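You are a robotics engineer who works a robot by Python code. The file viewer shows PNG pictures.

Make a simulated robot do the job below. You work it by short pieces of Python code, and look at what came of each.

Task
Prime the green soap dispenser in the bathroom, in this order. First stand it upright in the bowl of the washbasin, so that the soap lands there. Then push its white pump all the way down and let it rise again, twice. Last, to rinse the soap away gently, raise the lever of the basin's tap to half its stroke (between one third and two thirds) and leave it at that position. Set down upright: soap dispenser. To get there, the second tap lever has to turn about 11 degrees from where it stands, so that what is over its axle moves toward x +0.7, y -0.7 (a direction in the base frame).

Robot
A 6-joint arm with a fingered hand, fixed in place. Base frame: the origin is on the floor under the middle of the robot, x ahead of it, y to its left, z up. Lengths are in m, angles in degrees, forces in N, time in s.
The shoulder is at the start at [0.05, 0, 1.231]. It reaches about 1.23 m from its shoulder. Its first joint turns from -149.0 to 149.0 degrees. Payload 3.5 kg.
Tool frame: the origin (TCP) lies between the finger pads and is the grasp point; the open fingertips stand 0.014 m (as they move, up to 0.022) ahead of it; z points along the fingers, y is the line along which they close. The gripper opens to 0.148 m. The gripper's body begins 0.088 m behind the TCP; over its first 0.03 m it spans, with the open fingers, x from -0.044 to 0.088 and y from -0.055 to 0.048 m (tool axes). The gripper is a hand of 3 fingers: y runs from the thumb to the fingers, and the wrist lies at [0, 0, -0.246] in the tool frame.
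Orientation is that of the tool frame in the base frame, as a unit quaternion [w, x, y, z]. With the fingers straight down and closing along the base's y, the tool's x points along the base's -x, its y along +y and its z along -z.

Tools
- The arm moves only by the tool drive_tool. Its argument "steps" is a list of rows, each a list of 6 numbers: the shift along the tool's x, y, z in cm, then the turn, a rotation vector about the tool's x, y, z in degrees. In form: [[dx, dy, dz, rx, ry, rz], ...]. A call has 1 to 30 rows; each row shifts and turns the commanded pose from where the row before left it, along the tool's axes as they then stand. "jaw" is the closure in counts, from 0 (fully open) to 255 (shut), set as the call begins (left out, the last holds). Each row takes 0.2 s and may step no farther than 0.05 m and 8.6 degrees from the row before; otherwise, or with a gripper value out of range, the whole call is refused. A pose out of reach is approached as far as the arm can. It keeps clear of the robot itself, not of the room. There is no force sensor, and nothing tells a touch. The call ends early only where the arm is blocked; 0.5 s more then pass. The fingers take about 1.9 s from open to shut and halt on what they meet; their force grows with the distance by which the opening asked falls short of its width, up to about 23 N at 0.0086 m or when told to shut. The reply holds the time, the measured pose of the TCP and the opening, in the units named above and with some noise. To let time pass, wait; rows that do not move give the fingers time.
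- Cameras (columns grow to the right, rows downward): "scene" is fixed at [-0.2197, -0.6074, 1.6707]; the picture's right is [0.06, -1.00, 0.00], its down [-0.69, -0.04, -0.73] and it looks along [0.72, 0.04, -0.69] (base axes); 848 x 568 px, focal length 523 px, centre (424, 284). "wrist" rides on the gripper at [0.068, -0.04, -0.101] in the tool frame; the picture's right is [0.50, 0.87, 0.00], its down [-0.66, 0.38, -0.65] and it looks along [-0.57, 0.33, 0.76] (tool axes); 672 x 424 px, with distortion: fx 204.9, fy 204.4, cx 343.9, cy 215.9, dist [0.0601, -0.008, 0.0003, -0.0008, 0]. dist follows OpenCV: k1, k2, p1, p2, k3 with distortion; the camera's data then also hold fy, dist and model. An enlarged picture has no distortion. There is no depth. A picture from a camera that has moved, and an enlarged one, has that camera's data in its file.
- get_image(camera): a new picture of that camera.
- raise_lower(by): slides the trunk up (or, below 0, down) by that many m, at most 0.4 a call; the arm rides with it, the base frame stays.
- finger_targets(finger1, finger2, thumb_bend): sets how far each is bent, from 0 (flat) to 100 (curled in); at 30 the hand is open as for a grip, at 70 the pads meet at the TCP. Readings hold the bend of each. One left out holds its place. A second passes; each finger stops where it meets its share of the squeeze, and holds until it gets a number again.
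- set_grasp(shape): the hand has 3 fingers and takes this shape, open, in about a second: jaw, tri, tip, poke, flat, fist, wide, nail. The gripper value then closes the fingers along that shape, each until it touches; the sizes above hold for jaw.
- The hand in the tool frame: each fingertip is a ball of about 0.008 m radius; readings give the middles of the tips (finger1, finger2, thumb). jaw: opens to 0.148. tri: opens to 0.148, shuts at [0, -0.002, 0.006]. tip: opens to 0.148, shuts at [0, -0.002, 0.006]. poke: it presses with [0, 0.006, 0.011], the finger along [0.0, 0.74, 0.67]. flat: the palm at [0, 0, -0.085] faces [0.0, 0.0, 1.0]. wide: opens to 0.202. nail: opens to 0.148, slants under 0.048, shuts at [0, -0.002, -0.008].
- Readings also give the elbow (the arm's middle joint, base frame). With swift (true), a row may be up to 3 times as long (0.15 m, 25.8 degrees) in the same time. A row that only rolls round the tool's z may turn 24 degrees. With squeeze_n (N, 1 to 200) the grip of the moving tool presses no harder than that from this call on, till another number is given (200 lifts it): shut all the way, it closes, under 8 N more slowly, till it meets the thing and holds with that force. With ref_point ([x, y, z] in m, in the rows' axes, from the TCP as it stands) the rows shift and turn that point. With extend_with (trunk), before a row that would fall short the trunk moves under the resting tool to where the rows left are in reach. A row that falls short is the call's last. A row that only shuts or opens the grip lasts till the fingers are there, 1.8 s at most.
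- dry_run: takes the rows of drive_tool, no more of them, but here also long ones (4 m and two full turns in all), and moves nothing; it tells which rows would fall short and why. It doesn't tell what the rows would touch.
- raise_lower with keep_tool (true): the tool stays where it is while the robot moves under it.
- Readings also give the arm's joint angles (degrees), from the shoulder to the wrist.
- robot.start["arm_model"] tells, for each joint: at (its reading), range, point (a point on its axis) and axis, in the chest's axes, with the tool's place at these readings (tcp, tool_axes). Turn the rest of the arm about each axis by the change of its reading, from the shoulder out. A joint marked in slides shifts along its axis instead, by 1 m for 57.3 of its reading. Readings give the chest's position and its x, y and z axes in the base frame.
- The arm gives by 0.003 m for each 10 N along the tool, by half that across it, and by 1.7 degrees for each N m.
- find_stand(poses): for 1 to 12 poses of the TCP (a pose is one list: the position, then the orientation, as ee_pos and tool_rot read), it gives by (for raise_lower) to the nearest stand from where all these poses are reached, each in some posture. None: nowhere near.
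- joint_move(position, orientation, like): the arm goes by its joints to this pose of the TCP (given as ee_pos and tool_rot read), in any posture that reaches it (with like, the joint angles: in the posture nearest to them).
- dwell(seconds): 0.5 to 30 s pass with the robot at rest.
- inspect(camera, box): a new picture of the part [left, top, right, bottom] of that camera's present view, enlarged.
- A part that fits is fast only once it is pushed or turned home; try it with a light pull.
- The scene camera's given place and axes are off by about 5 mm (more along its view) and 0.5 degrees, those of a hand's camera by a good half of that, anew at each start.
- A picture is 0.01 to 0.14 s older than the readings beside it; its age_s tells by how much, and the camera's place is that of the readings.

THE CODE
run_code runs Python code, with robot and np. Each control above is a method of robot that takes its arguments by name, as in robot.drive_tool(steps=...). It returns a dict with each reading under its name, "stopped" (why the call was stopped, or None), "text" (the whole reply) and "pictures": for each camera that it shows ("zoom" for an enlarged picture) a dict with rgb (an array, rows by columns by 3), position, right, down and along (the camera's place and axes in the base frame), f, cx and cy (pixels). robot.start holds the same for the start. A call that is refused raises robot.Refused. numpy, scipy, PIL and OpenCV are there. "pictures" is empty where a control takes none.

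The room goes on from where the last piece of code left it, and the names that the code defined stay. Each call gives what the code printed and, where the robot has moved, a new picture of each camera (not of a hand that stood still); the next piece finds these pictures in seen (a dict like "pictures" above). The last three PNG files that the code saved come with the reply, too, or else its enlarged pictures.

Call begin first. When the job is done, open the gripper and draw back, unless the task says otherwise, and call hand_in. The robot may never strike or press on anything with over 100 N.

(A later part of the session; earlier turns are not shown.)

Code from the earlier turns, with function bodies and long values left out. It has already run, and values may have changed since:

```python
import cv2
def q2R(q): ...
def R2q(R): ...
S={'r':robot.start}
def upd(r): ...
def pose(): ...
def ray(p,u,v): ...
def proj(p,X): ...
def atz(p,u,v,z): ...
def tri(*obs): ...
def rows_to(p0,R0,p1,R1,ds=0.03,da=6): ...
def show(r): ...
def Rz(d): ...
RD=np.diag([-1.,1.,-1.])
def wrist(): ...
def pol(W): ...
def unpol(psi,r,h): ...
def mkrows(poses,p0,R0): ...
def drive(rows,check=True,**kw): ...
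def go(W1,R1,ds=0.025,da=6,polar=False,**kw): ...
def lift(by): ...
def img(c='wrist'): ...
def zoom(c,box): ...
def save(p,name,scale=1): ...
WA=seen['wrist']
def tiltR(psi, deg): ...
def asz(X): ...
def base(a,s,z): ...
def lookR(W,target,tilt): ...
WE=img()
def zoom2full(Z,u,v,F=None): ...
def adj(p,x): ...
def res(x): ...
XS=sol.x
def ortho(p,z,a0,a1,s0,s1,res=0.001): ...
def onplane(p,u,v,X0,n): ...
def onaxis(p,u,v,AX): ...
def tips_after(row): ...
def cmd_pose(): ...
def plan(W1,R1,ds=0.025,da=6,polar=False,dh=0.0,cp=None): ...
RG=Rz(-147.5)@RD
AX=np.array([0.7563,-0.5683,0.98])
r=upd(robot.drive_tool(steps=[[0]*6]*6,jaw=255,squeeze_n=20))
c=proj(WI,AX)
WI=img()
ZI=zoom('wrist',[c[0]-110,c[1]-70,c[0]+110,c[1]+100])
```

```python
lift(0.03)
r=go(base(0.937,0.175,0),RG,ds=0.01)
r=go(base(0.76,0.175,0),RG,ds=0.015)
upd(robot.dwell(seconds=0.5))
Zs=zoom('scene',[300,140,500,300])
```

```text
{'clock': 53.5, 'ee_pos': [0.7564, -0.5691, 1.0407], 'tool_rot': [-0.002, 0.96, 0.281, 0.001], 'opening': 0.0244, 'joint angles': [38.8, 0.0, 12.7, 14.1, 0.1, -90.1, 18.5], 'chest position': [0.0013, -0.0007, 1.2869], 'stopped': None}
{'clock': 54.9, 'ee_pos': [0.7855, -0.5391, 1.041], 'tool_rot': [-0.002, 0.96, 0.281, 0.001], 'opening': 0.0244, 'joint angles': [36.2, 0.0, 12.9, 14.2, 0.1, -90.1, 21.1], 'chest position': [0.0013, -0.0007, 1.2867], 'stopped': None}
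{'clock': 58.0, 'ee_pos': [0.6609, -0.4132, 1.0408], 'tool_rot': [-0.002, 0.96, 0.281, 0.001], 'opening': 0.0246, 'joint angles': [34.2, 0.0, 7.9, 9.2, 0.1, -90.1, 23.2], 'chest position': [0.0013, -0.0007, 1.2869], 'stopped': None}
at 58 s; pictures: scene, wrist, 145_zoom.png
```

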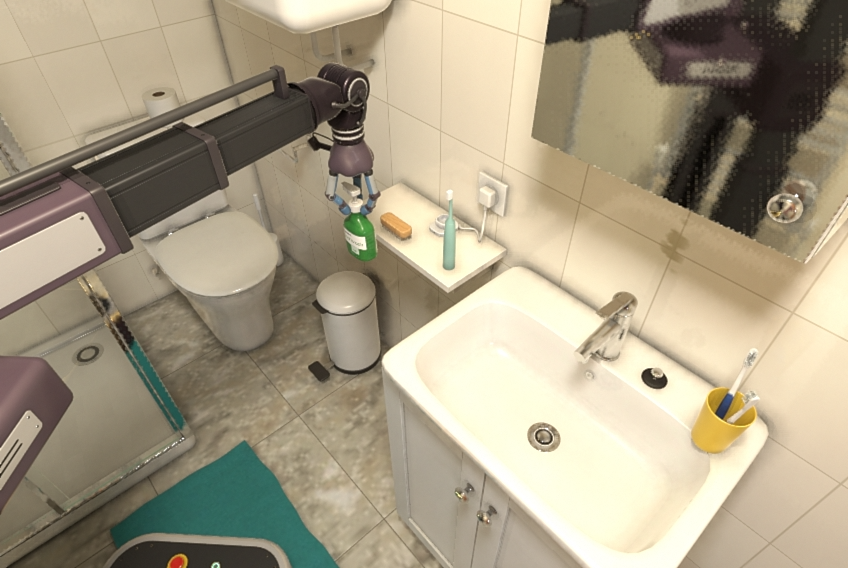

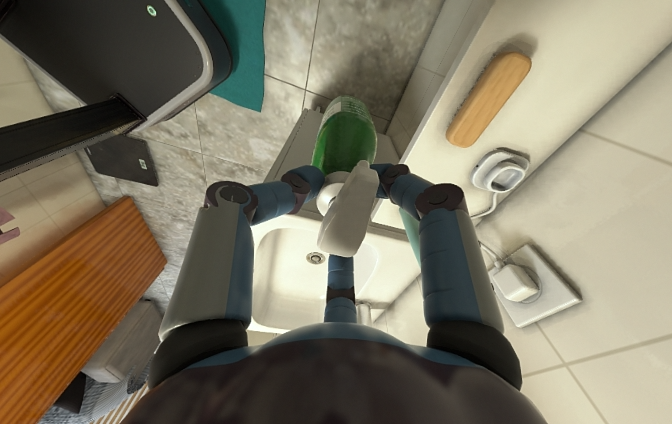

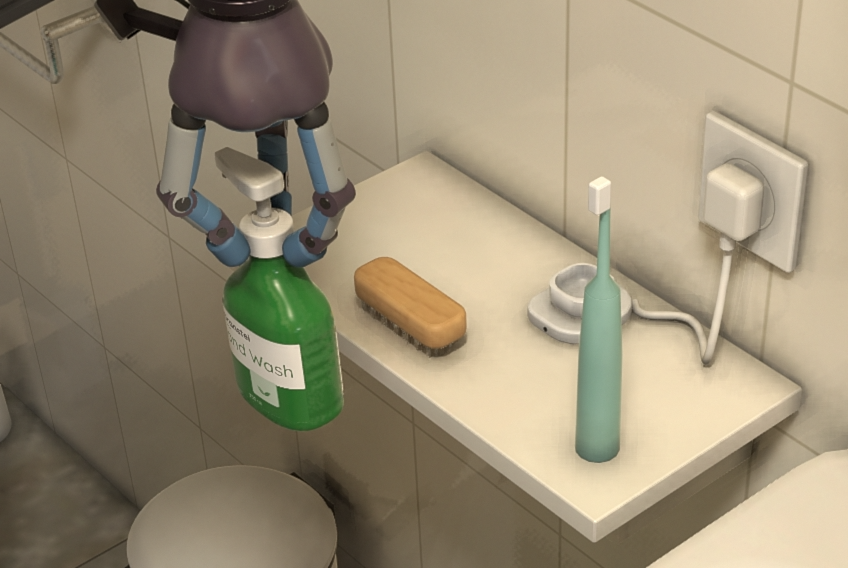

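```python
r=go(base(0.75,-0.02,0),Rz(-72.5)@RD,ds=0.015,da=4)
RP=Rz(2.5)@RD
PL=base(0.80,-0.24,0)
r=go(PL,RP,ds=0.015,da=4)
upd(robot.dwell(seconds=0.7)); print(S['r']['text'])
Zs=zoom('scene',[420,220,620,460])
```

```text
{'clock': 63.0, 'ee_pos': [0.5164, -0.5457, 1.0413], 'tool_rot': [0.001, 0.59, 0.807, 0.0], 'opening': 0.0248, 'joint angles': [49.4, 0.0, 7.3, 8.5, 0.0, -89.8, -67.0], 'chest position': [0.0012, -0.0007, 1.2869], 'stopped': None}
DRY: would fall short: row 16 (row 16: the arm can't take that pose from this posture; short by 0.012 m and 4.0 degrees; another posture of the arm reaches the last pose; with extend_with the robot looks for a place from which the rows are in reach)
fingertips at the last pose, as now bent (base frame): [[0.377, -0.726, 1.035], [0.412, -0.726, 1.036], [0.396, -0.755, 1.035]]
clock: 63.7
ee_pos: [0.5159, -0.5456, 1.0413]
tool_rot: [0.001, 0.591, 0.807, 0.0]
opening: 0.0248
shape: jaw
bend: [63.0, 64.0, 63.0]
fingertips: [[0.0181, 0.0104, 0.0067], [-0.0172, 0.0088, 0.0047], [-0.0001, -0.0203, 0.0061]]
joint angles: [49.4, 0.0, 7.3, 8.5, 0.0, -89.8, -66.9]
elbow: [0.4517, -0.4687, 1.2844]
trunk travel left (down, up): [-0.801, 0.169]
chest position: [0.0012, -0.0007, 1.2869]
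chest axes: [[1.0, 0.0, -0.0001], [0.0, 1.0, 0.0002], [0.0001, -0.0002, 1.0]]
at 64 s; pictures: scene, wrist, 159_zoom.png
```

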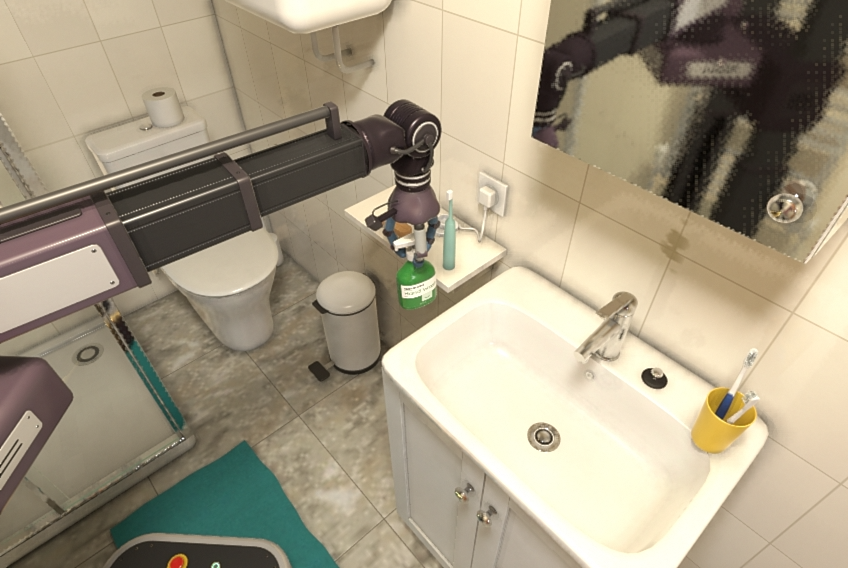

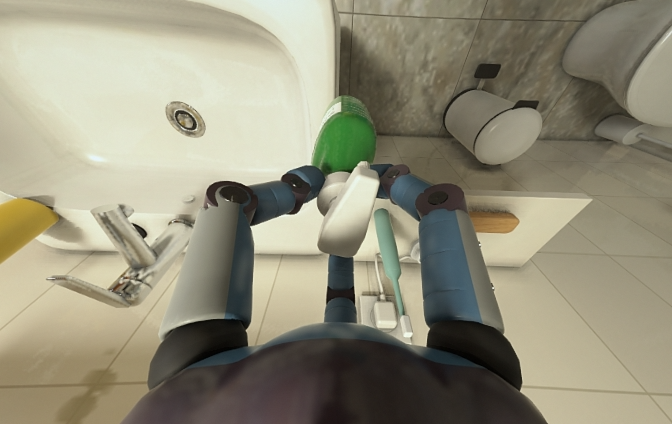

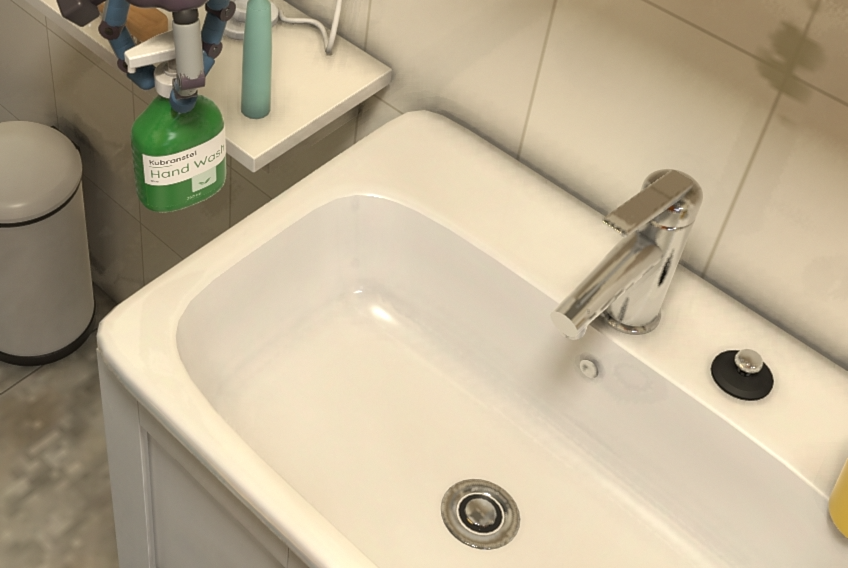

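```python
def go(W1,R1,ds=0.025,da=6,polar=False,**kw):
    cp=cmd_pose()
    for dh in [0,-0.0005,0.0005,-0.001,0.001,-0.0015,0.0015]:
        rows=plan(W1,R1,ds,da,polar,dh=dh,cp=cp)
        if len(rows)>30: raise Exception('too many rows %d'%len(rows))
        t=robot.dry_run(steps=rows)['text']
        if 'would fall short' not in t: break
    else:
        raise Exception(t)
    r=upd(robot.drive_tool(steps=rows,**kw)); show(r)
    if r['stopped']: raise Exception(r['text'])
    return r
r=go(PL,RP,ds=0.015,da=4)
upd(robot.dwell(seconds=0.7)); print(S['r']['text'])
Zs=zoom('scene',[420,220,620,460])
```

```text
{'clock': 68.2, 'ee_pos': [0.3965, -0.7362, 1.0421], 'tool_rot': [0.0, -0.021, 1.0, -0.001], 'opening': 0.0247, 'joint angles': [64.8, 0.0, 10.1, 11.3, 0.1, -89.9, -157.3], 'chest position': [0.0012, -0.0007, 1.2866], 'stopped': None}
clock: 68.9
ee_pos: [0.3966, -0.7363, 1.0421]
tool_rot: [0.0, -0.021, 1.0, -0.001]
opening: 0.0247
shape: jaw
bend: [63.0, 64.0, 63.0]
fingertips: [[0.0181, 0.0104, 0.0067], [-0.0172, 0.0088, 0.0047], [-0.0005, -0.0196, 0.006]]
joint angles: [64.8, 0.0, 10.1, 11.3, 0.1, -89.9, -157.2]
elbow: [0.3534, -0.643, 1.2881]
trunk travel left (down, up): [-0.801, 0.169]
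chest position: [0.0012, -0.0008, 1.2866]
chest axes: [[1.0, 0.0, -0.0001], [0.0, 1.0, 0.0003], [0.0001, -0.0003, 1.0]]
at 69 s; pictures: scene, wrist, 168_zoom.png
```

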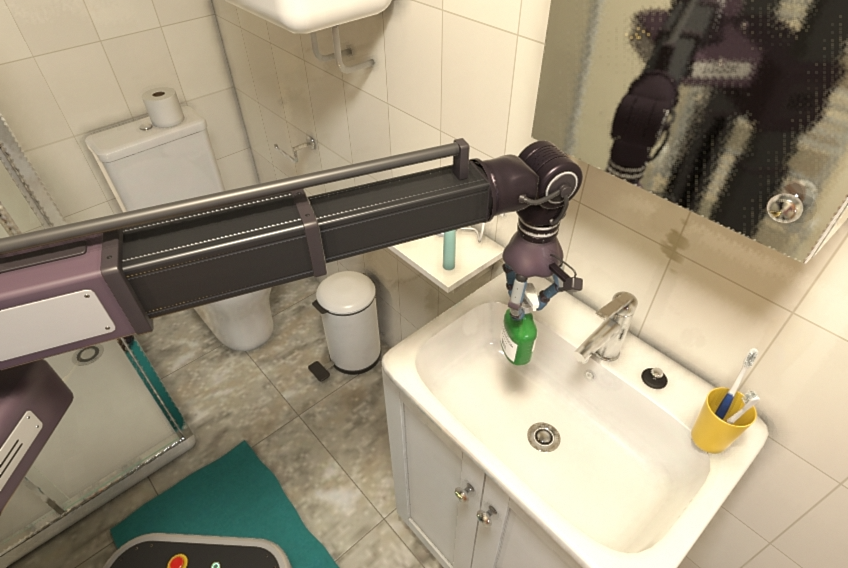

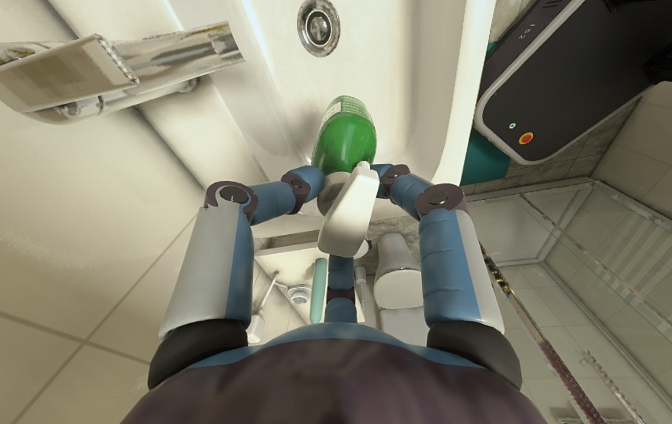

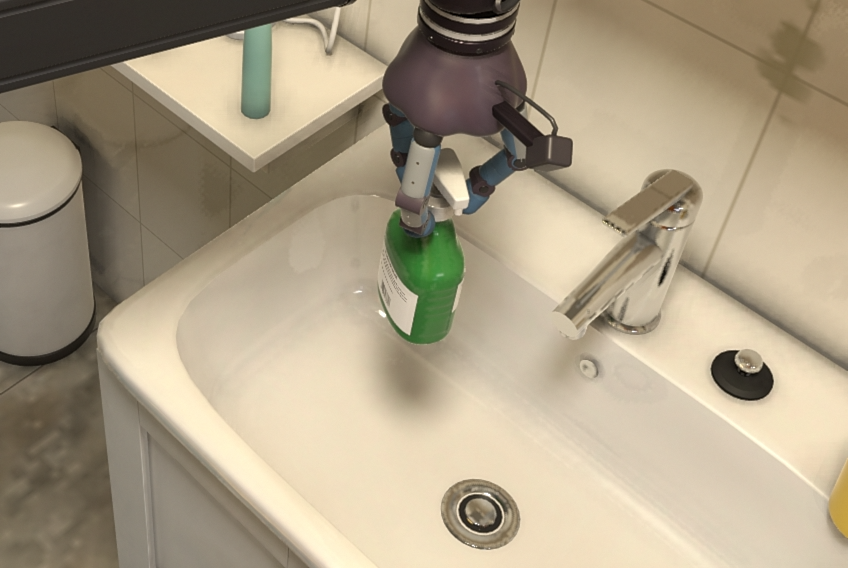

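```python
WJ=img(); ZJ=zoom('wrist',[270,0,370,70])
lift(-0.1); 
upd(robot.dwell(seconds=0.5)); WK=img()
lift(-0.075)
upd(robot.dwell(seconds=0.7)); print(S['r']['text'])
Zs=zoom('scene',[440,320,600,470])
```

```text
{'clock': 70.8, 'ee_pos': [0.3955, -0.7371, 0.9416], 'tool_rot': [0.0, -0.021, 1.0, -0.001], 'opening': 0.0247, 'joint angles': [64.8, 0.0, 10.1, 11.3, 0.1, -89.9, -157.2], 'chest position': [0.0011, -0.0004, 1.1873], 'stopped': None}
{'clock': 72.9, 'ee_pos': [0.3955, -0.7365, 0.8658], 'tool_rot': [0.0, -0.021, 1.0, -0.001], 'opening': 0.0247, 'joint angles': [64.8, 0.0, 10.1, 11.3, 0.1, -89.9, -157.2], 'chest position': [0.0001, 0.0004, 1.112], 'stopped': None}
clock: 73.6
ee_pos: [0.3954, -0.7365, 0.8658]
tool_rot: [0.0, -0.021, 1.0, -0.001]
opening: 0.0247
shape: jaw
bend: [63.0, 64.0, 63.0]
fingertips: [[0.0181, 0.0104, 0.0067], [-0.0172, 0.0088, 0.0047], [-0.0005, -0.0196, 0.006]]
joint angles: [64.8, 0.0, 10.1, 11.3, 0.1, -89.9, -157.2]
elbow: [0.3522, -0.6453, 1.1115]
trunk travel left (down, up): [-0.626, 0.344]
chest position: [-0.0, 0.0004, 1.1119]
chest axes: [[1.0, 0.0, -0.0001], [0.0, 1.0, 0.0003], [0.0001, -0.0003, 1.0]]
at 74 s; pictures: scene, wrist, 171_zoom.png, 177_zoom.png
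```

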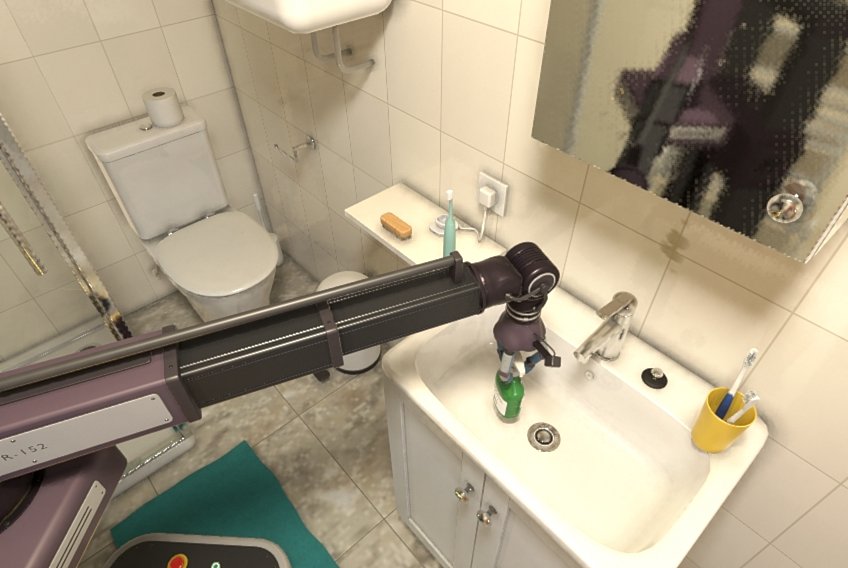

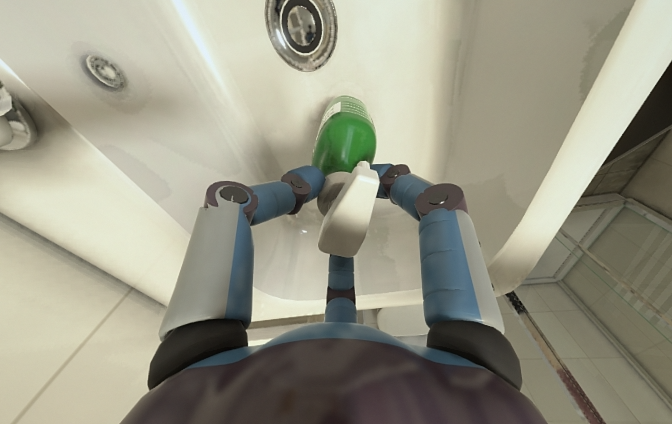

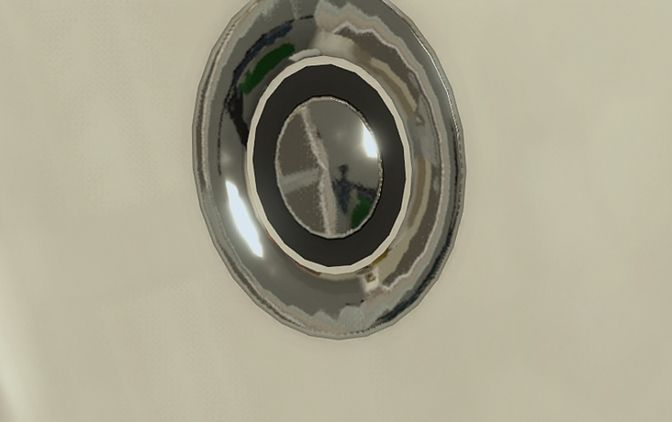

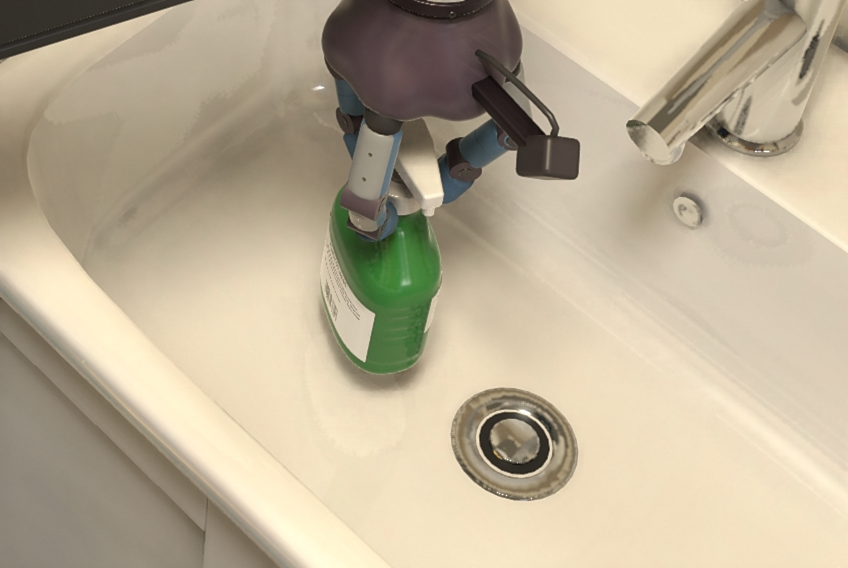

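```python
WL=seen['wrist']
for o in [((ZJ,329,165),(adj(Zs,XS),514,442)),((WL,301,26),(adj(Zs,XS),514,442)),((ZJ,329,165),(WL,301,26),(WA,107,158),(WE,305,131),(adj(Zs,XS),514,442))]:
    X,e=tri(*o); print(asz(X),e)
BOX=[290,85,400,265]
def gray(p): return cv2.cvtColor(p['rgb'],cv2.COLOR_RGB2GRAY).astype(np.float32)
def track(ref,cur,box,m=25):
    l,t,r_,b=box
    tpl=ref[t:b,l:r_]; win=cur[max(0,t-m):b+m,max(0,l-m):r_+m]
    c=cv2.matchTemplate(win,tpl,cv2.TM_CCOEFF_NORMED); _,mx,_,(x,y)=cv2.minMaxLoc(c)
    def sub(a,b_,c_): return 0.5*(a-c_)/(a-2*b_+c_) if (a-2*b_+c_)!=0 else 0
    dx=sub(c[y,x-1],c[y,x],c[y,x+1]) if 0<x<c.shape[1]-1 else 0
    dy=sub(c[y-1,x],c[y,x],c[y+1,x]) if 0<y<c.shape[0]-1 else 0
    return round(float(x+dx+max(0,l-m)-l),1),round(float(y+dy+max(0,t-m)-t),1),round(mx,2)
Zr=zoom('wrist',BOX); save(Zr,'zr.png'); print(Zr['f'])
```

```text
[ 0.8209 -0.3301  0.6947] [0.0006, 0.0006]
[ 0.8231 -0.3304  0.6922] [0.0007, 0.0007]
[ 0.8194 -0.3311  0.6955] [0.0019, 0.0036, 0.0034, 0.0028, 0.0012]
487.9
at 74 s; pictures: zr.png
```

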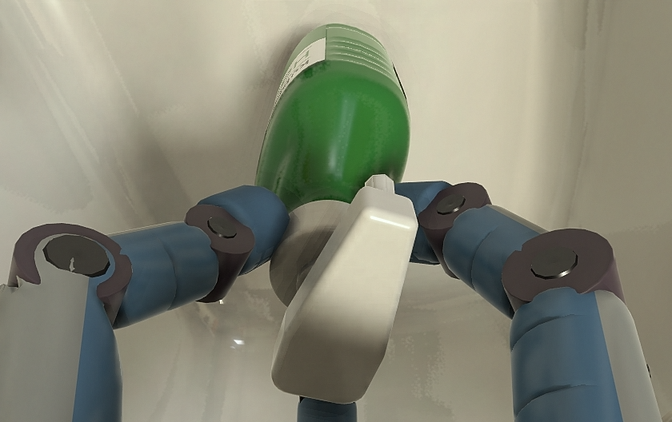

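```python
def q(by):
    r=upd(robot.raise_lower(by=float(by))); return r
q(-0.022)
ref=gray(zoom('wrist',BOX))
for i in range(9):
    r=q(-0.0025)
    Zc=zoom('wrist',BOX); g=gray(Zc)
    a=track(ref,g,(345,170,425,240)); b=track(ref,g,(270,25,400,110),20); c_=track(ref,g,(265,350,385,405),15)
    print(r['clock'],r['ee_pos'],r['chest position'][2],r['opening'],r['joint angles'][4:],a,b,c_,r['stopped'])
    if max(abs(a[0]),abs(a[1]),abs(b[0]),abs(b[1]),abs(c_[1]))>1.5 or r['stopped']: break
save(Zc,'zc.png')
Zs=zoom('scene',[460,340,580,460]); save(Zs,'zs.png')
```

```text
75.8 [0.3953, -0.7356, 0.8412] 1.0878 0.0247 [0.1, -89.9, -157.2] (0.0, -0.0, 1.0) (-0.0, -0.0, 1.0) (-0.0, 0.0, 1.0) None
76.9 [0.3959, -0.7358, 0.839] 1.0855 0.0247 [0.1, -89.9, -157.2] (-0.0, -0.0, 1.0) (0.0, 0.0, 1.0) (-0.0, 0.0, 1.0) None
77.9 [0.3955, -0.7367, 0.8368] 1.0814 0.0247 [0.1, -89.9, -157.2] (-0.0, -0.0, 1.0) (0.0, 0.0, 1.0) (-0.0, 0.0, 1.0) None
78.9 [0.3961, -0.7354, 0.8339] 1.0798 0.0247 [0.1, -89.9, -157.2] (-0.0, -0.0, 1.0) (0.0, 0.0, 0.99) (0.0, 0.0, 1.0) None
79.9 [0.3953, -0.736, 0.8321] 1.0781 0.0247 [0.1, -89.9, -157.2] (-0.0, -0.0, 1.0) (0.0, 0.0, 0.99) (0.0, 0.0, 1.0) None
80.9 [0.3961, -0.7361, 0.828] 1.0746 0.0251 [0.1, -89.9, -157.2] (0.1, 2.9, 0.97) (0.0, -0.4, 0.96) (-0.5, 2.2, 0.98) None
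at 81 s; pictures: scene, wrist, zc.png, zs.png
```

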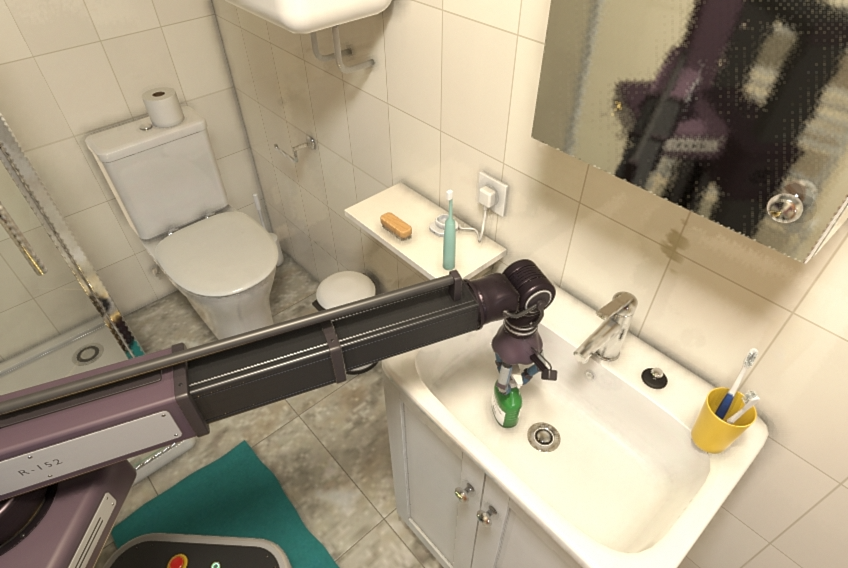

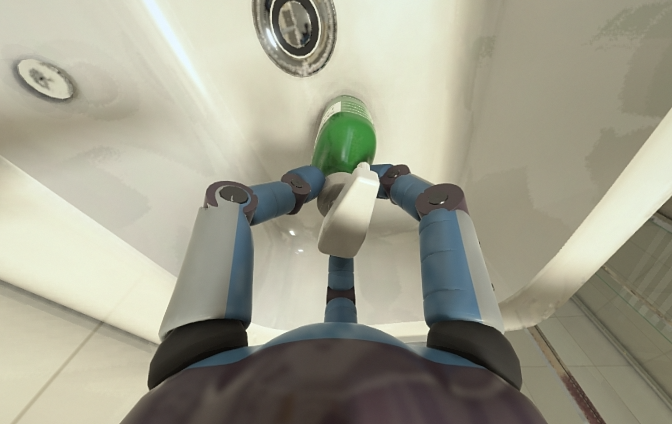

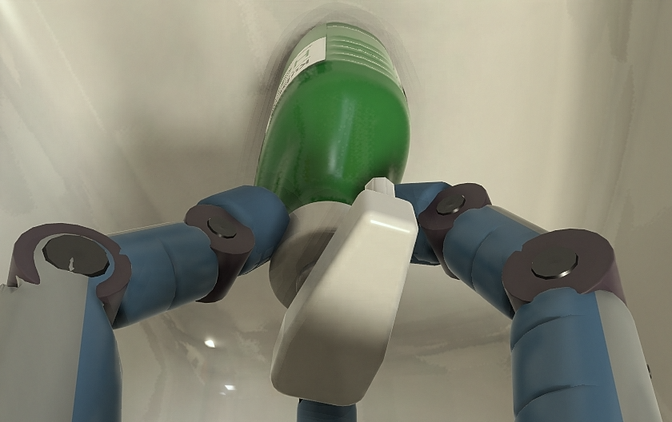

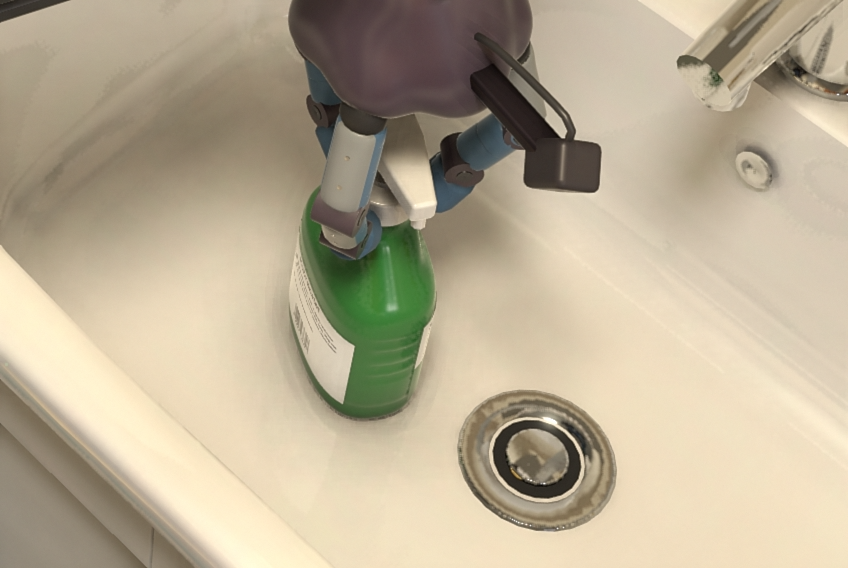

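```python
r=upd(robot.drive_tool(steps=[[0]*6]*4,jaw=255,squeeze_n=4)); show(r)
for j in [200,185,150]:
    r=upd(robot.drive_tool(steps=[[0]*6]*3,jaw=j)); show(r)
upd(robot.dwell(seconds=1.0))
Zc=zoom('wrist',BOX); g=gray(Zc)
print(track(ref,g,(345,170,425,240)),track(ref,g,(270,25,400,110),20),track(ref,g,(265,350,385,405),15))
Zs=zoom('scene',[460,340,580,460])
```

```text
{'clock': 82.4, 'ee_pos': [0.3963, -0.7357, 0.8281], 'tool_rot': [0.0, -0.021, 1.0, -0.001], 'opening': 0.025, 'joint angles': [64.8, 0.0, 10.1, 11.3, 0.1, -89.9, -157.2], 'chest position': [0.0002, 0.0004, 1.0746], 'stopped': None}
{'clock': 83.8, 'ee_pos': [0.3962, -0.7359, 0.8282], 'tool_rot': [0.0, -0.021, 1.0, -0.001], 'opening': 0.031, 'joint angles': [64.8, 0.0, 10.1, 11.3, 0.1, -89.9, -157.2], 'chest position': [-0.0009, 0.0005, 1.0746], 'stopped': None}
{'clock': 84.8, 'ee_pos': [0.3962, -0.7359, 0.8282], 'tool_rot': [0.0, -0.021, 1.0, -0.001], 'opening': 0.0421, 'joint angles': [64.8, 0.0, 10.1, 11.3, 0.1, -89.9, -157.2], 'chest position': [-0.001, 0.0005, 1.0746], 'stopped': None}
{'clock': 86.0, 'ee_pos': [0.3962, -0.7359, 0.8282], 'tool_rot': [0.0, -0.021, 1.0, -0.001], 'opening': 0.0608, 'joint angles': [64.8, 0.0, 10.1, 11.3, 0.1, -89.9, -157.2], 'chest position': [-0.0009, 0.0005, 1.0746], 'stopped': None}
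(-8.9, 23.7, 0.6) (-2.9, 6.1, 0.91) (-5.8, 13.6, 0.88)
at 87 s; pictures: scene, wrist, 201_zoom.png, 202_zoom.png
```

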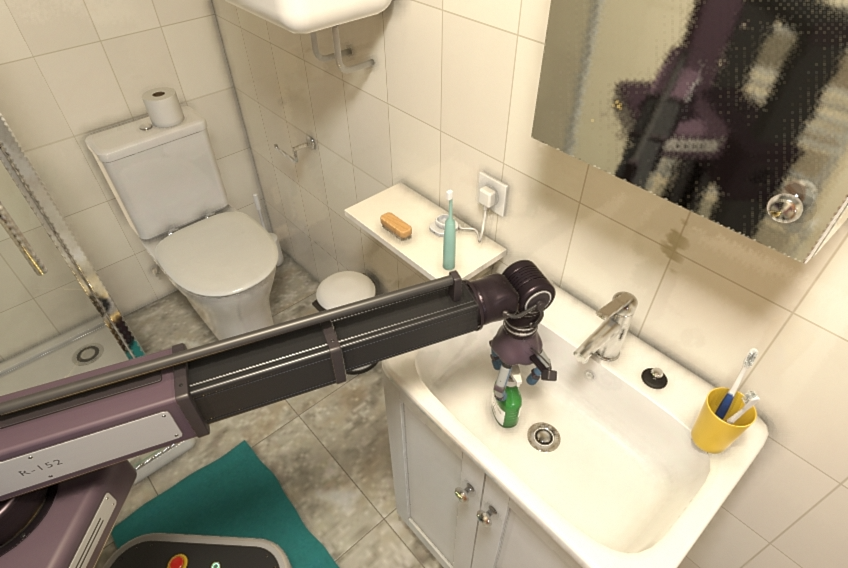

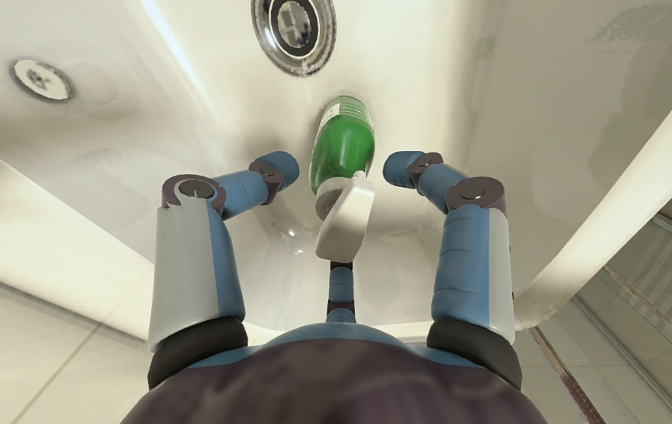

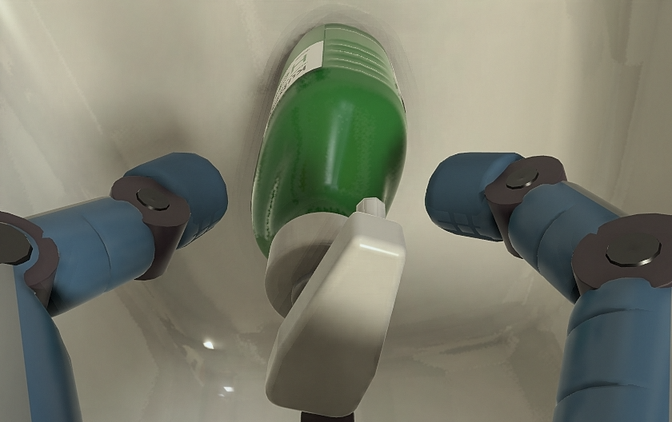

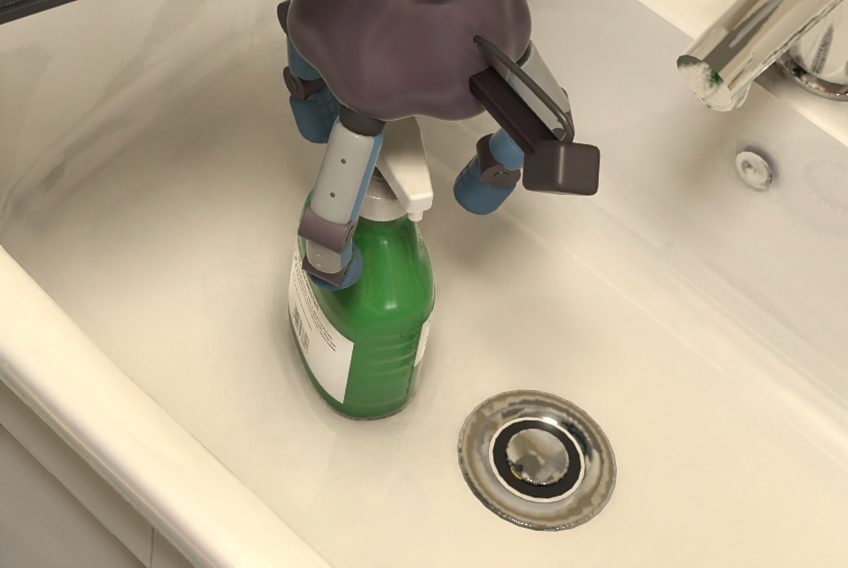

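```python
lift(0.085)
upd(robot.dwell(seconds=0.5))
P0=np.array([0.398,-0.733,0.85])
def zc(X,w=45,h=30,cam='wrist'):
    p=img(cam); c=proj(p,X); return zoom(cam,[c[0]-w,c[1]-h,c[0]+w,c[1]+h])
ZM=zc(P0,70,50); save(ZM,'ZM.png')
r=go(base(0.74,-0.22,0),Rz(-75)@RD,ds=0.015,da=6)
upd(robot.dwell(seconds=0.5))
ZN=zc(P0,70,50); save(ZN,'ZN.png')
Zs=zoom('scene',[470,345,550,435]); save(Zs,'Zs.png')
```

```text
{'clock': 88.5, 'ee_pos': [0.3966, -0.736, 0.9128], 'tool_rot': [0.0, -0.021, 1.0, -0.001], 'opening': 0.0608, 'joint angles': [64.8, 0.0, 10.1, 11.3, 0.1, -89.9, -157.2], 'chest position': [-0.0004, -0.0, 1.1584], 'stopped': None}
{'clock': 92.2, 'ee_pos': [0.3667, -0.6781, 0.9133], 'tool_rot': [0.001, 0.61, 0.793, 0.0], 'opening': 0.0608, 'joint angles': [65.0, 0.0, 8.3, 9.4, 0.0, -89.9, -79.9], 'chest position': [-0.0004, -0.0, 1.1587], 'stopped': None}
at 93 s; pictures: scene, wrist, ZM.png, ZN.png, Zs.png
```

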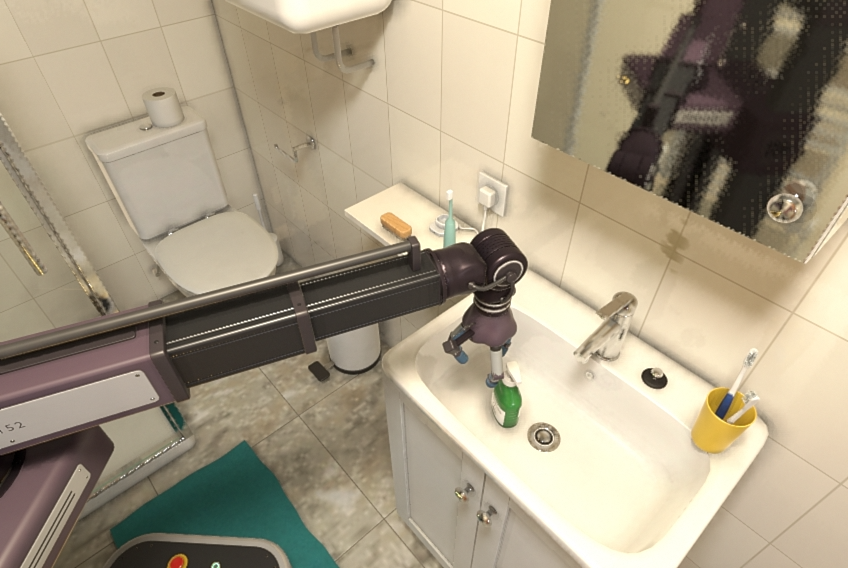

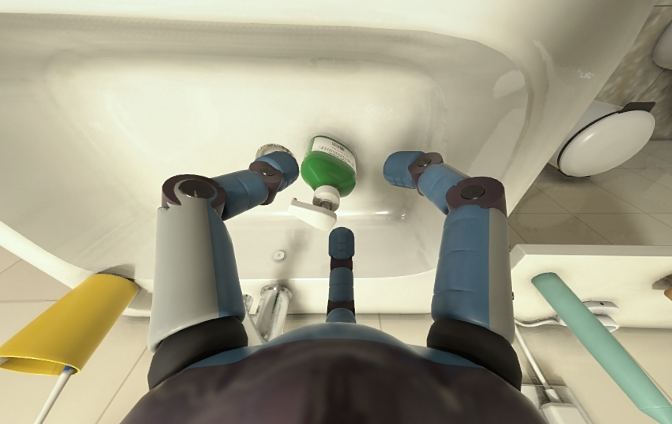

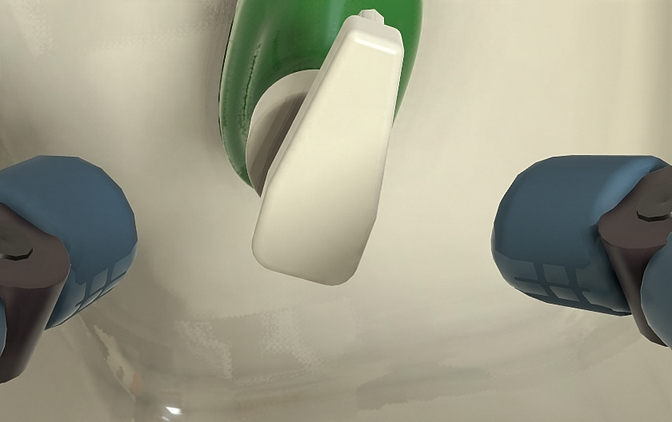

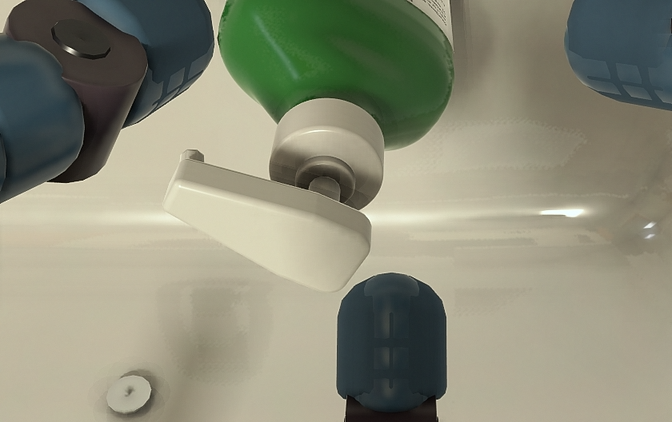

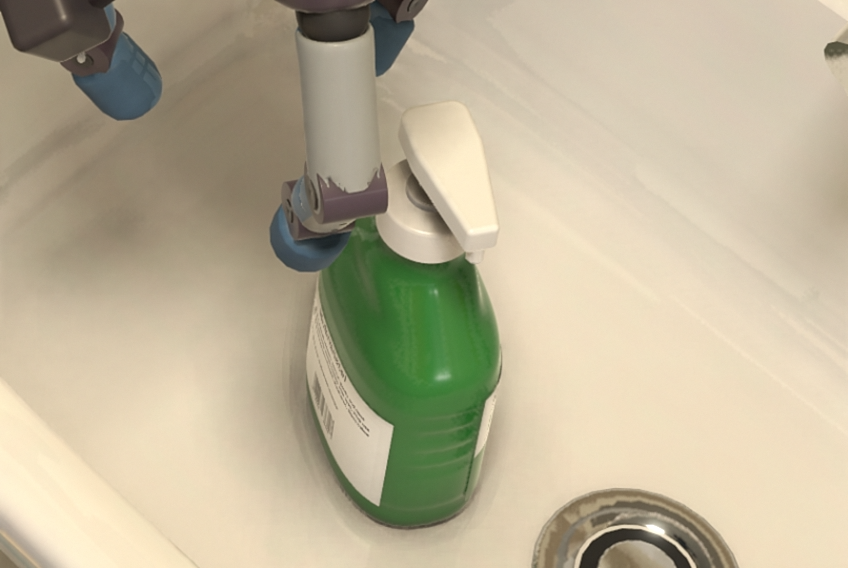

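```python
Zsc=adj(Zs,XS)
B,e=tri((ZM,303,275),(ZN,357,267)); print('back',B,e)
F,e=tri((ZM,373,46),(ZN,172,196)); print('front',F,e)
print(tri((ZM,303,275),(ZN,357,267),(Zsc,433,104)),tri((ZM,373,46),(ZN,172,196),(Zsc,481,230)))
print(tri((ZN,192,154),(Zsc,474,259),(ZM,372,14)))
for z in [0.828,0.831,0.834]: print(z,atz(ZN,326,177,z),atz(Zsc,424,196,z))
d=(F-B); print(np.linalg.norm(d),np.degrees(np.arctan2(d[1],d[0])),B+d/np.linalg.norm(d)*0.0105)
```

```text
back [ 0.4076 -0.7346  0.8617] [0.0005, 0.0005]
front [ 0.3632 -0.7476  0.8622] [0.001, 0.001]
(array([ 0.4076, -0.7346,  0.8618]), [0.0004, 0.0005, 0.0001]) (array([ 0.363 , -0.7469,  0.8615]), [0.0014, 0.0012, 0.0015])
(array([ 0.3636, -0.7466,  0.8449]), [0.0005, 0.0011, 0.0006])
0.828 [ 0.3991 -0.7401  0.828 ] [ 0.3982 -0.7348  0.828 ]
0.831 [ 0.3977 -0.7383  0.831 ] [ 0.396  -0.7343  0.831 ]
0.834 [ 0.3963 -0.7364  0.834 ] [ 0.3938 -0.7339  0.834 ]
0.04633530318733833 -163.66538556831057 [ 0.3975 -0.7375  0.8618]
at 93 s; pictures: none, as the robot has not moved
```

```python
PA=np.array([0.3978,-0.7367,0.8625])
r=upd(robot.drive_tool(steps=[[0]*6]*6,jaw=255,squeeze_n=200)); print(r['text'])
r=go(PA,Rz(-74)@RD,ds=0.01)
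lift(-0.025)
upd(robot.dwell(seconds=0.5)); print(S['r']['text'])
WBOX=[280,110,410,230]
Zw=zoom('wrist',WBOX)
SBOX=[475,335,555,425]
Zs=zoom('scene',SBOX)
p,R=pose(); print(p+np.array(S['r']['fingertips'])@R.T, proj(Zw,PA))
```

```text
clock: 96.0
ee_pos: [0.3669, -0.6784, 0.9133]
tool_rot: [0.0, 0.609, 0.793, 0.001]
opening: 0.0003
shape: jaw
bend: [71.0, 71.0, 70.0]
fingertips: [[0.0046, 0.003, 0.0061], [-0.0051, 0.0031, 0.007], [0.0003, -0.0057, 0.0056]]
joint angles: [65.0, 0.0, 8.3, 9.4, 0.0, -90.0, -79.9]
elbow: [0.3246, -0.5864, 1.1592]
joints allow a turn about the tool's z of: [250.0, -90.0]
trunk travel left (down, up): [-0.674, 0.296]
chest position: [-0.0004, -0.0, 1.1587]
chest axes: [[1.0, 0.0, 0.0], [0.0, 1.0, 0.0001], [0.0, -0.0001, 1.0]]
{'clock': 97.9, 'ee_pos': [0.3977, -0.7358, 0.9118], 'tool_rot': [0.0, 0.602, 0.799, 0.0], 'opening': 0.0003, 'joint angles': [64.7, 0.0, 10.2, 11.3, 0.0, -90.1, -80.7], 'chest position': [-0.0003, -0.0, 1.1587], 'stopped': None}
{'clock': 98.9, 'ee_pos': [0.3974, -0.7374, 0.889], 'tool_rot': [0.001, 0.602, 0.799, 0.0], 'opening': 0.0003, 'joint angles': [64.7, 0.0, 10.2, 11.3, 0.0, -90.0, -80.7], 'chest position': [0.0014, -0.0004, 1.1338], 'stopped': None}
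clock: 99.4
ee_pos: [0.3973, -0.7374, 0.8891]
tool_rot: [0.001, 0.602, 0.799, 0.0]
opening: 0.0003
shape: jaw
bend: [71.0, 71.0, 70.0]
fingertips: [[0.0046, 0.003, 0.0061], [-0.0051, 0.0031, 0.007], [0.0003, -0.0057, 0.0056]]
joint angles: [64.7, 0.0, 10.2, 11.3, 0.0, -90.0, -80.7]
elbow: [0.3538, -0.6451, 1.1344]
trunk travel left (down, up): [-0.649, 0.321]
chest position: [0.0014, -0.0004, 1.1338]
chest axes: [[1.0, 0.0, 0.0], [0.0, 1.0, 0.0001], [0.0, -0.0001, 1.0]]
[[ 0.3989 -0.7322  0.883 ]
 [ 0.4017 -0.7415  0.8821]
 [ 0.3917 -0.7387  0.8835]] [335.9796 254.4901]
at 99 s; pictures: scene, wrist, 228_zoom.png, 229_zoom.png
```

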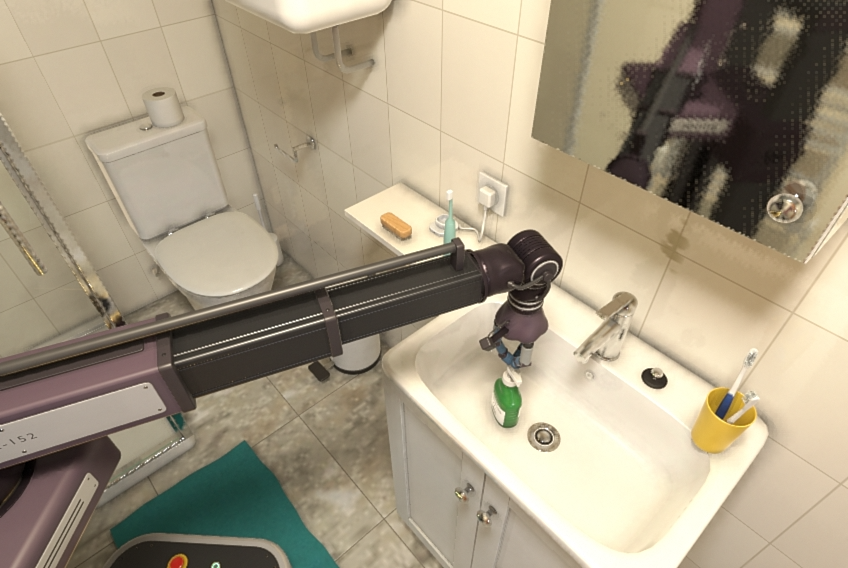

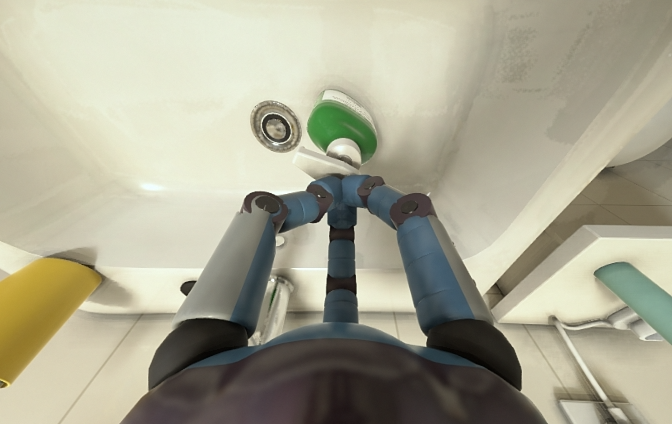

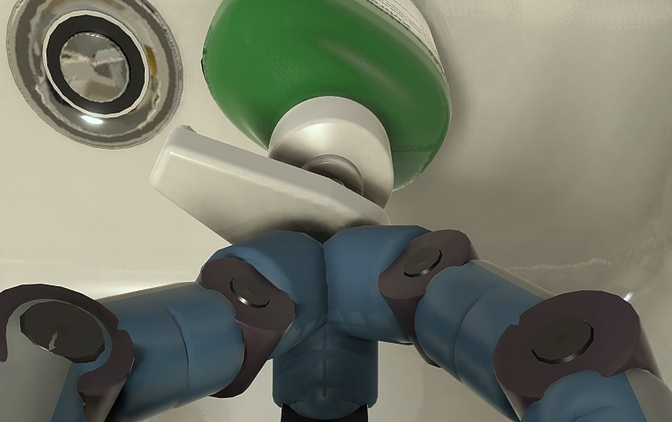

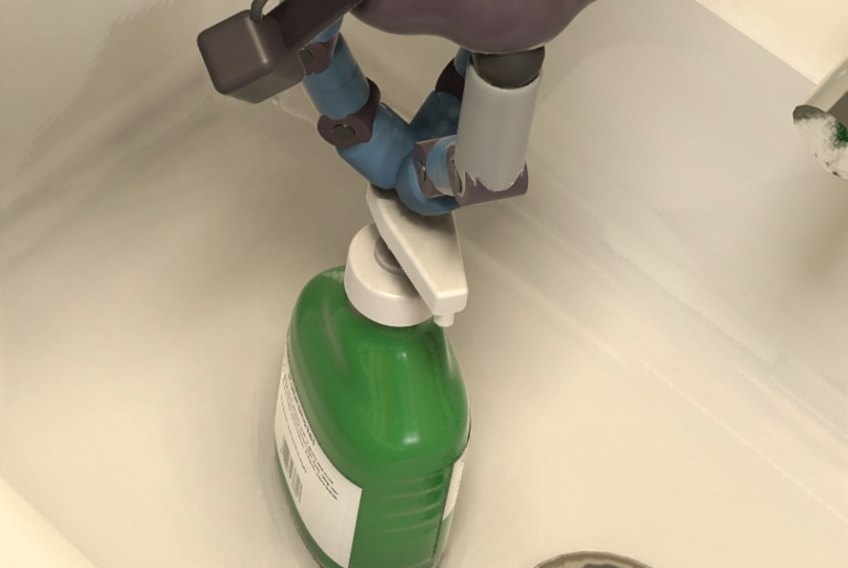

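```python
Zs0=Zs; sref=gray(Zs0); Zw0=Zw
Zsc=adj(Zs0,XS); NZ=np.array([0.3636,-0.7466,0.85])
dpx=(proj(Zsc,NZ-[0,0,0.01])-proj(Zsc,NZ))/10; print('px/mm',dpx)
def meas():
    global Zs,Zw
    Zs=zoom('scene',SBOX); g=gray(Zs)
    a=track(sref,g,(425,283,472,328),45); b=track(sref,g,(275,420,365,540),15)
    r=S['r']; ft=np.array(r['fingertips'])
    d=float(np.array(a[:2])@dpx/(dpx@dpx))
    print('t',r['clock'],'tcp',r['ee_pos'],'chest',r['chest position'][2],'tipz',ft[:,2],'open',r['opening'],'j',r['joint angles'][4:],'nozzle',a,'mm %.1f'%d,'bottle',b,r['stopped'])
    return d,b
q(-0.011); meas()
for i in range(4):
    q(-0.003); d,b=meas()
    if max(abs(b[0]),abs(b[1]))>4: break
Zw=zoom('wrist',WBOX); save(Zs,'zs.png'); save(Zw,'zw.png')
```

```text
px/mm [-0.3937  1.9571]
t 100.2 tcp [0.3978, -0.737, 0.8779] chest 1.1236 tipz [0.0061 0.0063 0.0056] open 0.0003 j [0.0, -90.0, -80.7] nozzle (-1.9, 7.2, 0.97) mm 3.7 bottle (-0.1, 0.2, 1.0) None
t 100.9 tcp [0.3987, -0.7358, 0.8746] chest 1.1203 tipz [0.0061 0.0063 0.0056] open 0.0003 j [0.1, -89.9, -80.7] nozzle (-2.6, 11.6, 0.95) mm 6.0 bottle (-0.1, 0.2, 1.0) None
t 101.7 tcp [0.3968, -0.7364, 0.8734] chest 1.1167 tipz [0.0061 0.0063 0.0056] open 0.0003 j [0.1, -89.9, -80.7] nozzle (-3.9, 17.4, 0.93) mm 8.9 bottle (-0.2, 0.4, 0.99) None
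t 102.4 tcp [0.3973, -0.7368, 0.8695] chest 1.1137 tipz [0.0061 0.0063 0.0056] open 0.0003 j [0.1, -89.9, -80.7] nozzle (-5.1, 23.7, 0.93) mm 12.1 bottle (0.0, 0.6, 0.99) None
t 103.1 tcp [0.398, -0.7366, 0.8677] chest 1.1117 tipz [0.0061 0.0063 0.0056] open 0.0003 j [0.1, -89.8, -80.7] nozzle (-7.1, 26.3, 0.92) mm 13.6 bottle (-0.9, 0.2, 0.99) None
at 103 s; pictures: scene, wrist, zs.png, zw.png
```

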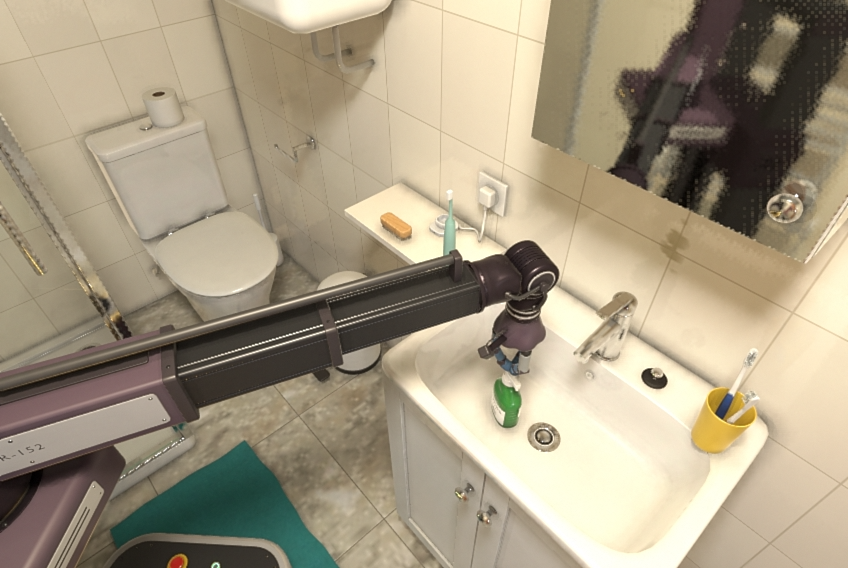

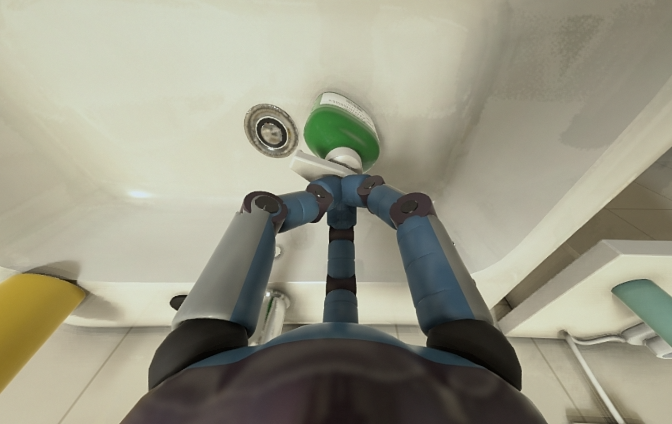

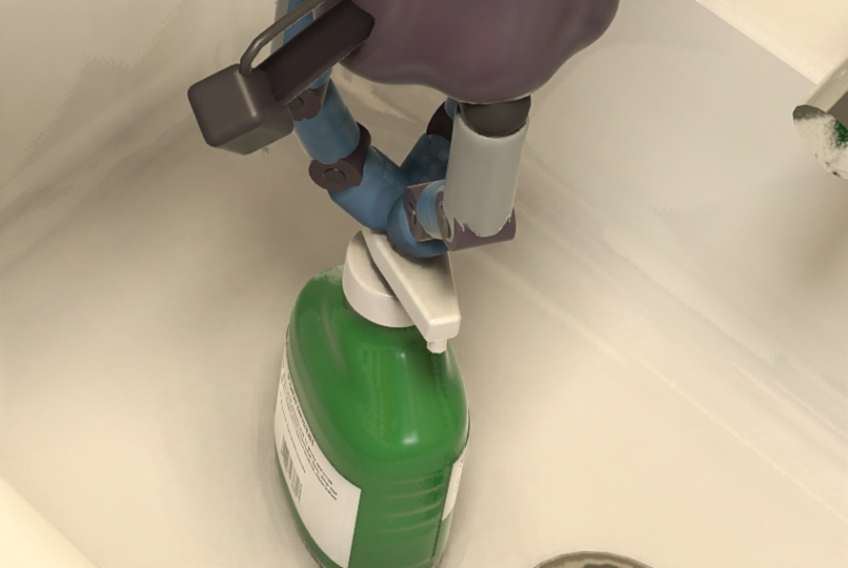

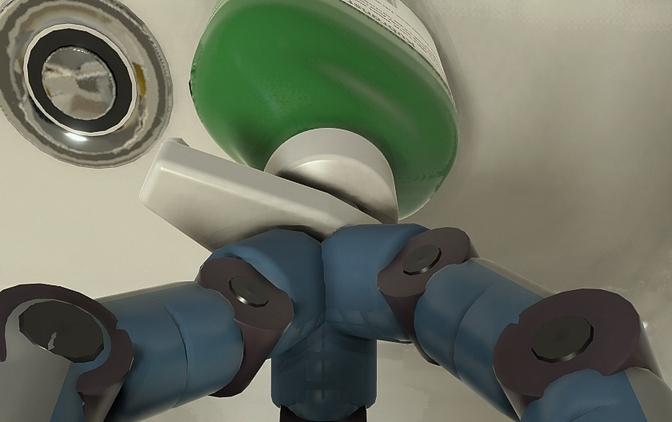

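```python
last=13.6
for i in range(3):
    q(-0.002); d,b=meas()
    if d-last<0.6 or max(abs(b[0]),abs(b[1]))>4: break
    last=d
upd(robot.dwell(seconds=0.5)); meas()
Zw=zoom('wrist',WBOX); save(Zs,'zs.png'); save(Zw,'zw.png')
```

```text
t 104.2 tcp [0.3979, -0.7368, 0.8673] chest 1.1111 tipz [0.0056 0.0063 0.0049] open 0.0003 j [0.1, -89.4, -80.7] nozzle (-5.5, 26.0, 0.92) mm 13.3 bottle (-0.1, 0.8, 0.99) the arm was blocked; the commanded pose is now the measured one
t 104.7 tcp [0.3979, -0.7367, 0.8673] chest 1.1112 tipz [0.0056 0.0063 0.0049] open 0.0003 j [0.1, -89.4, -80.7] nozzle (-5.7, 26.1, 0.92) mm 13.4 bottle (-0.1, 0.9, 0.99) None
at 105 s; pictures: scene, wrist, zs.png, zw.png
```

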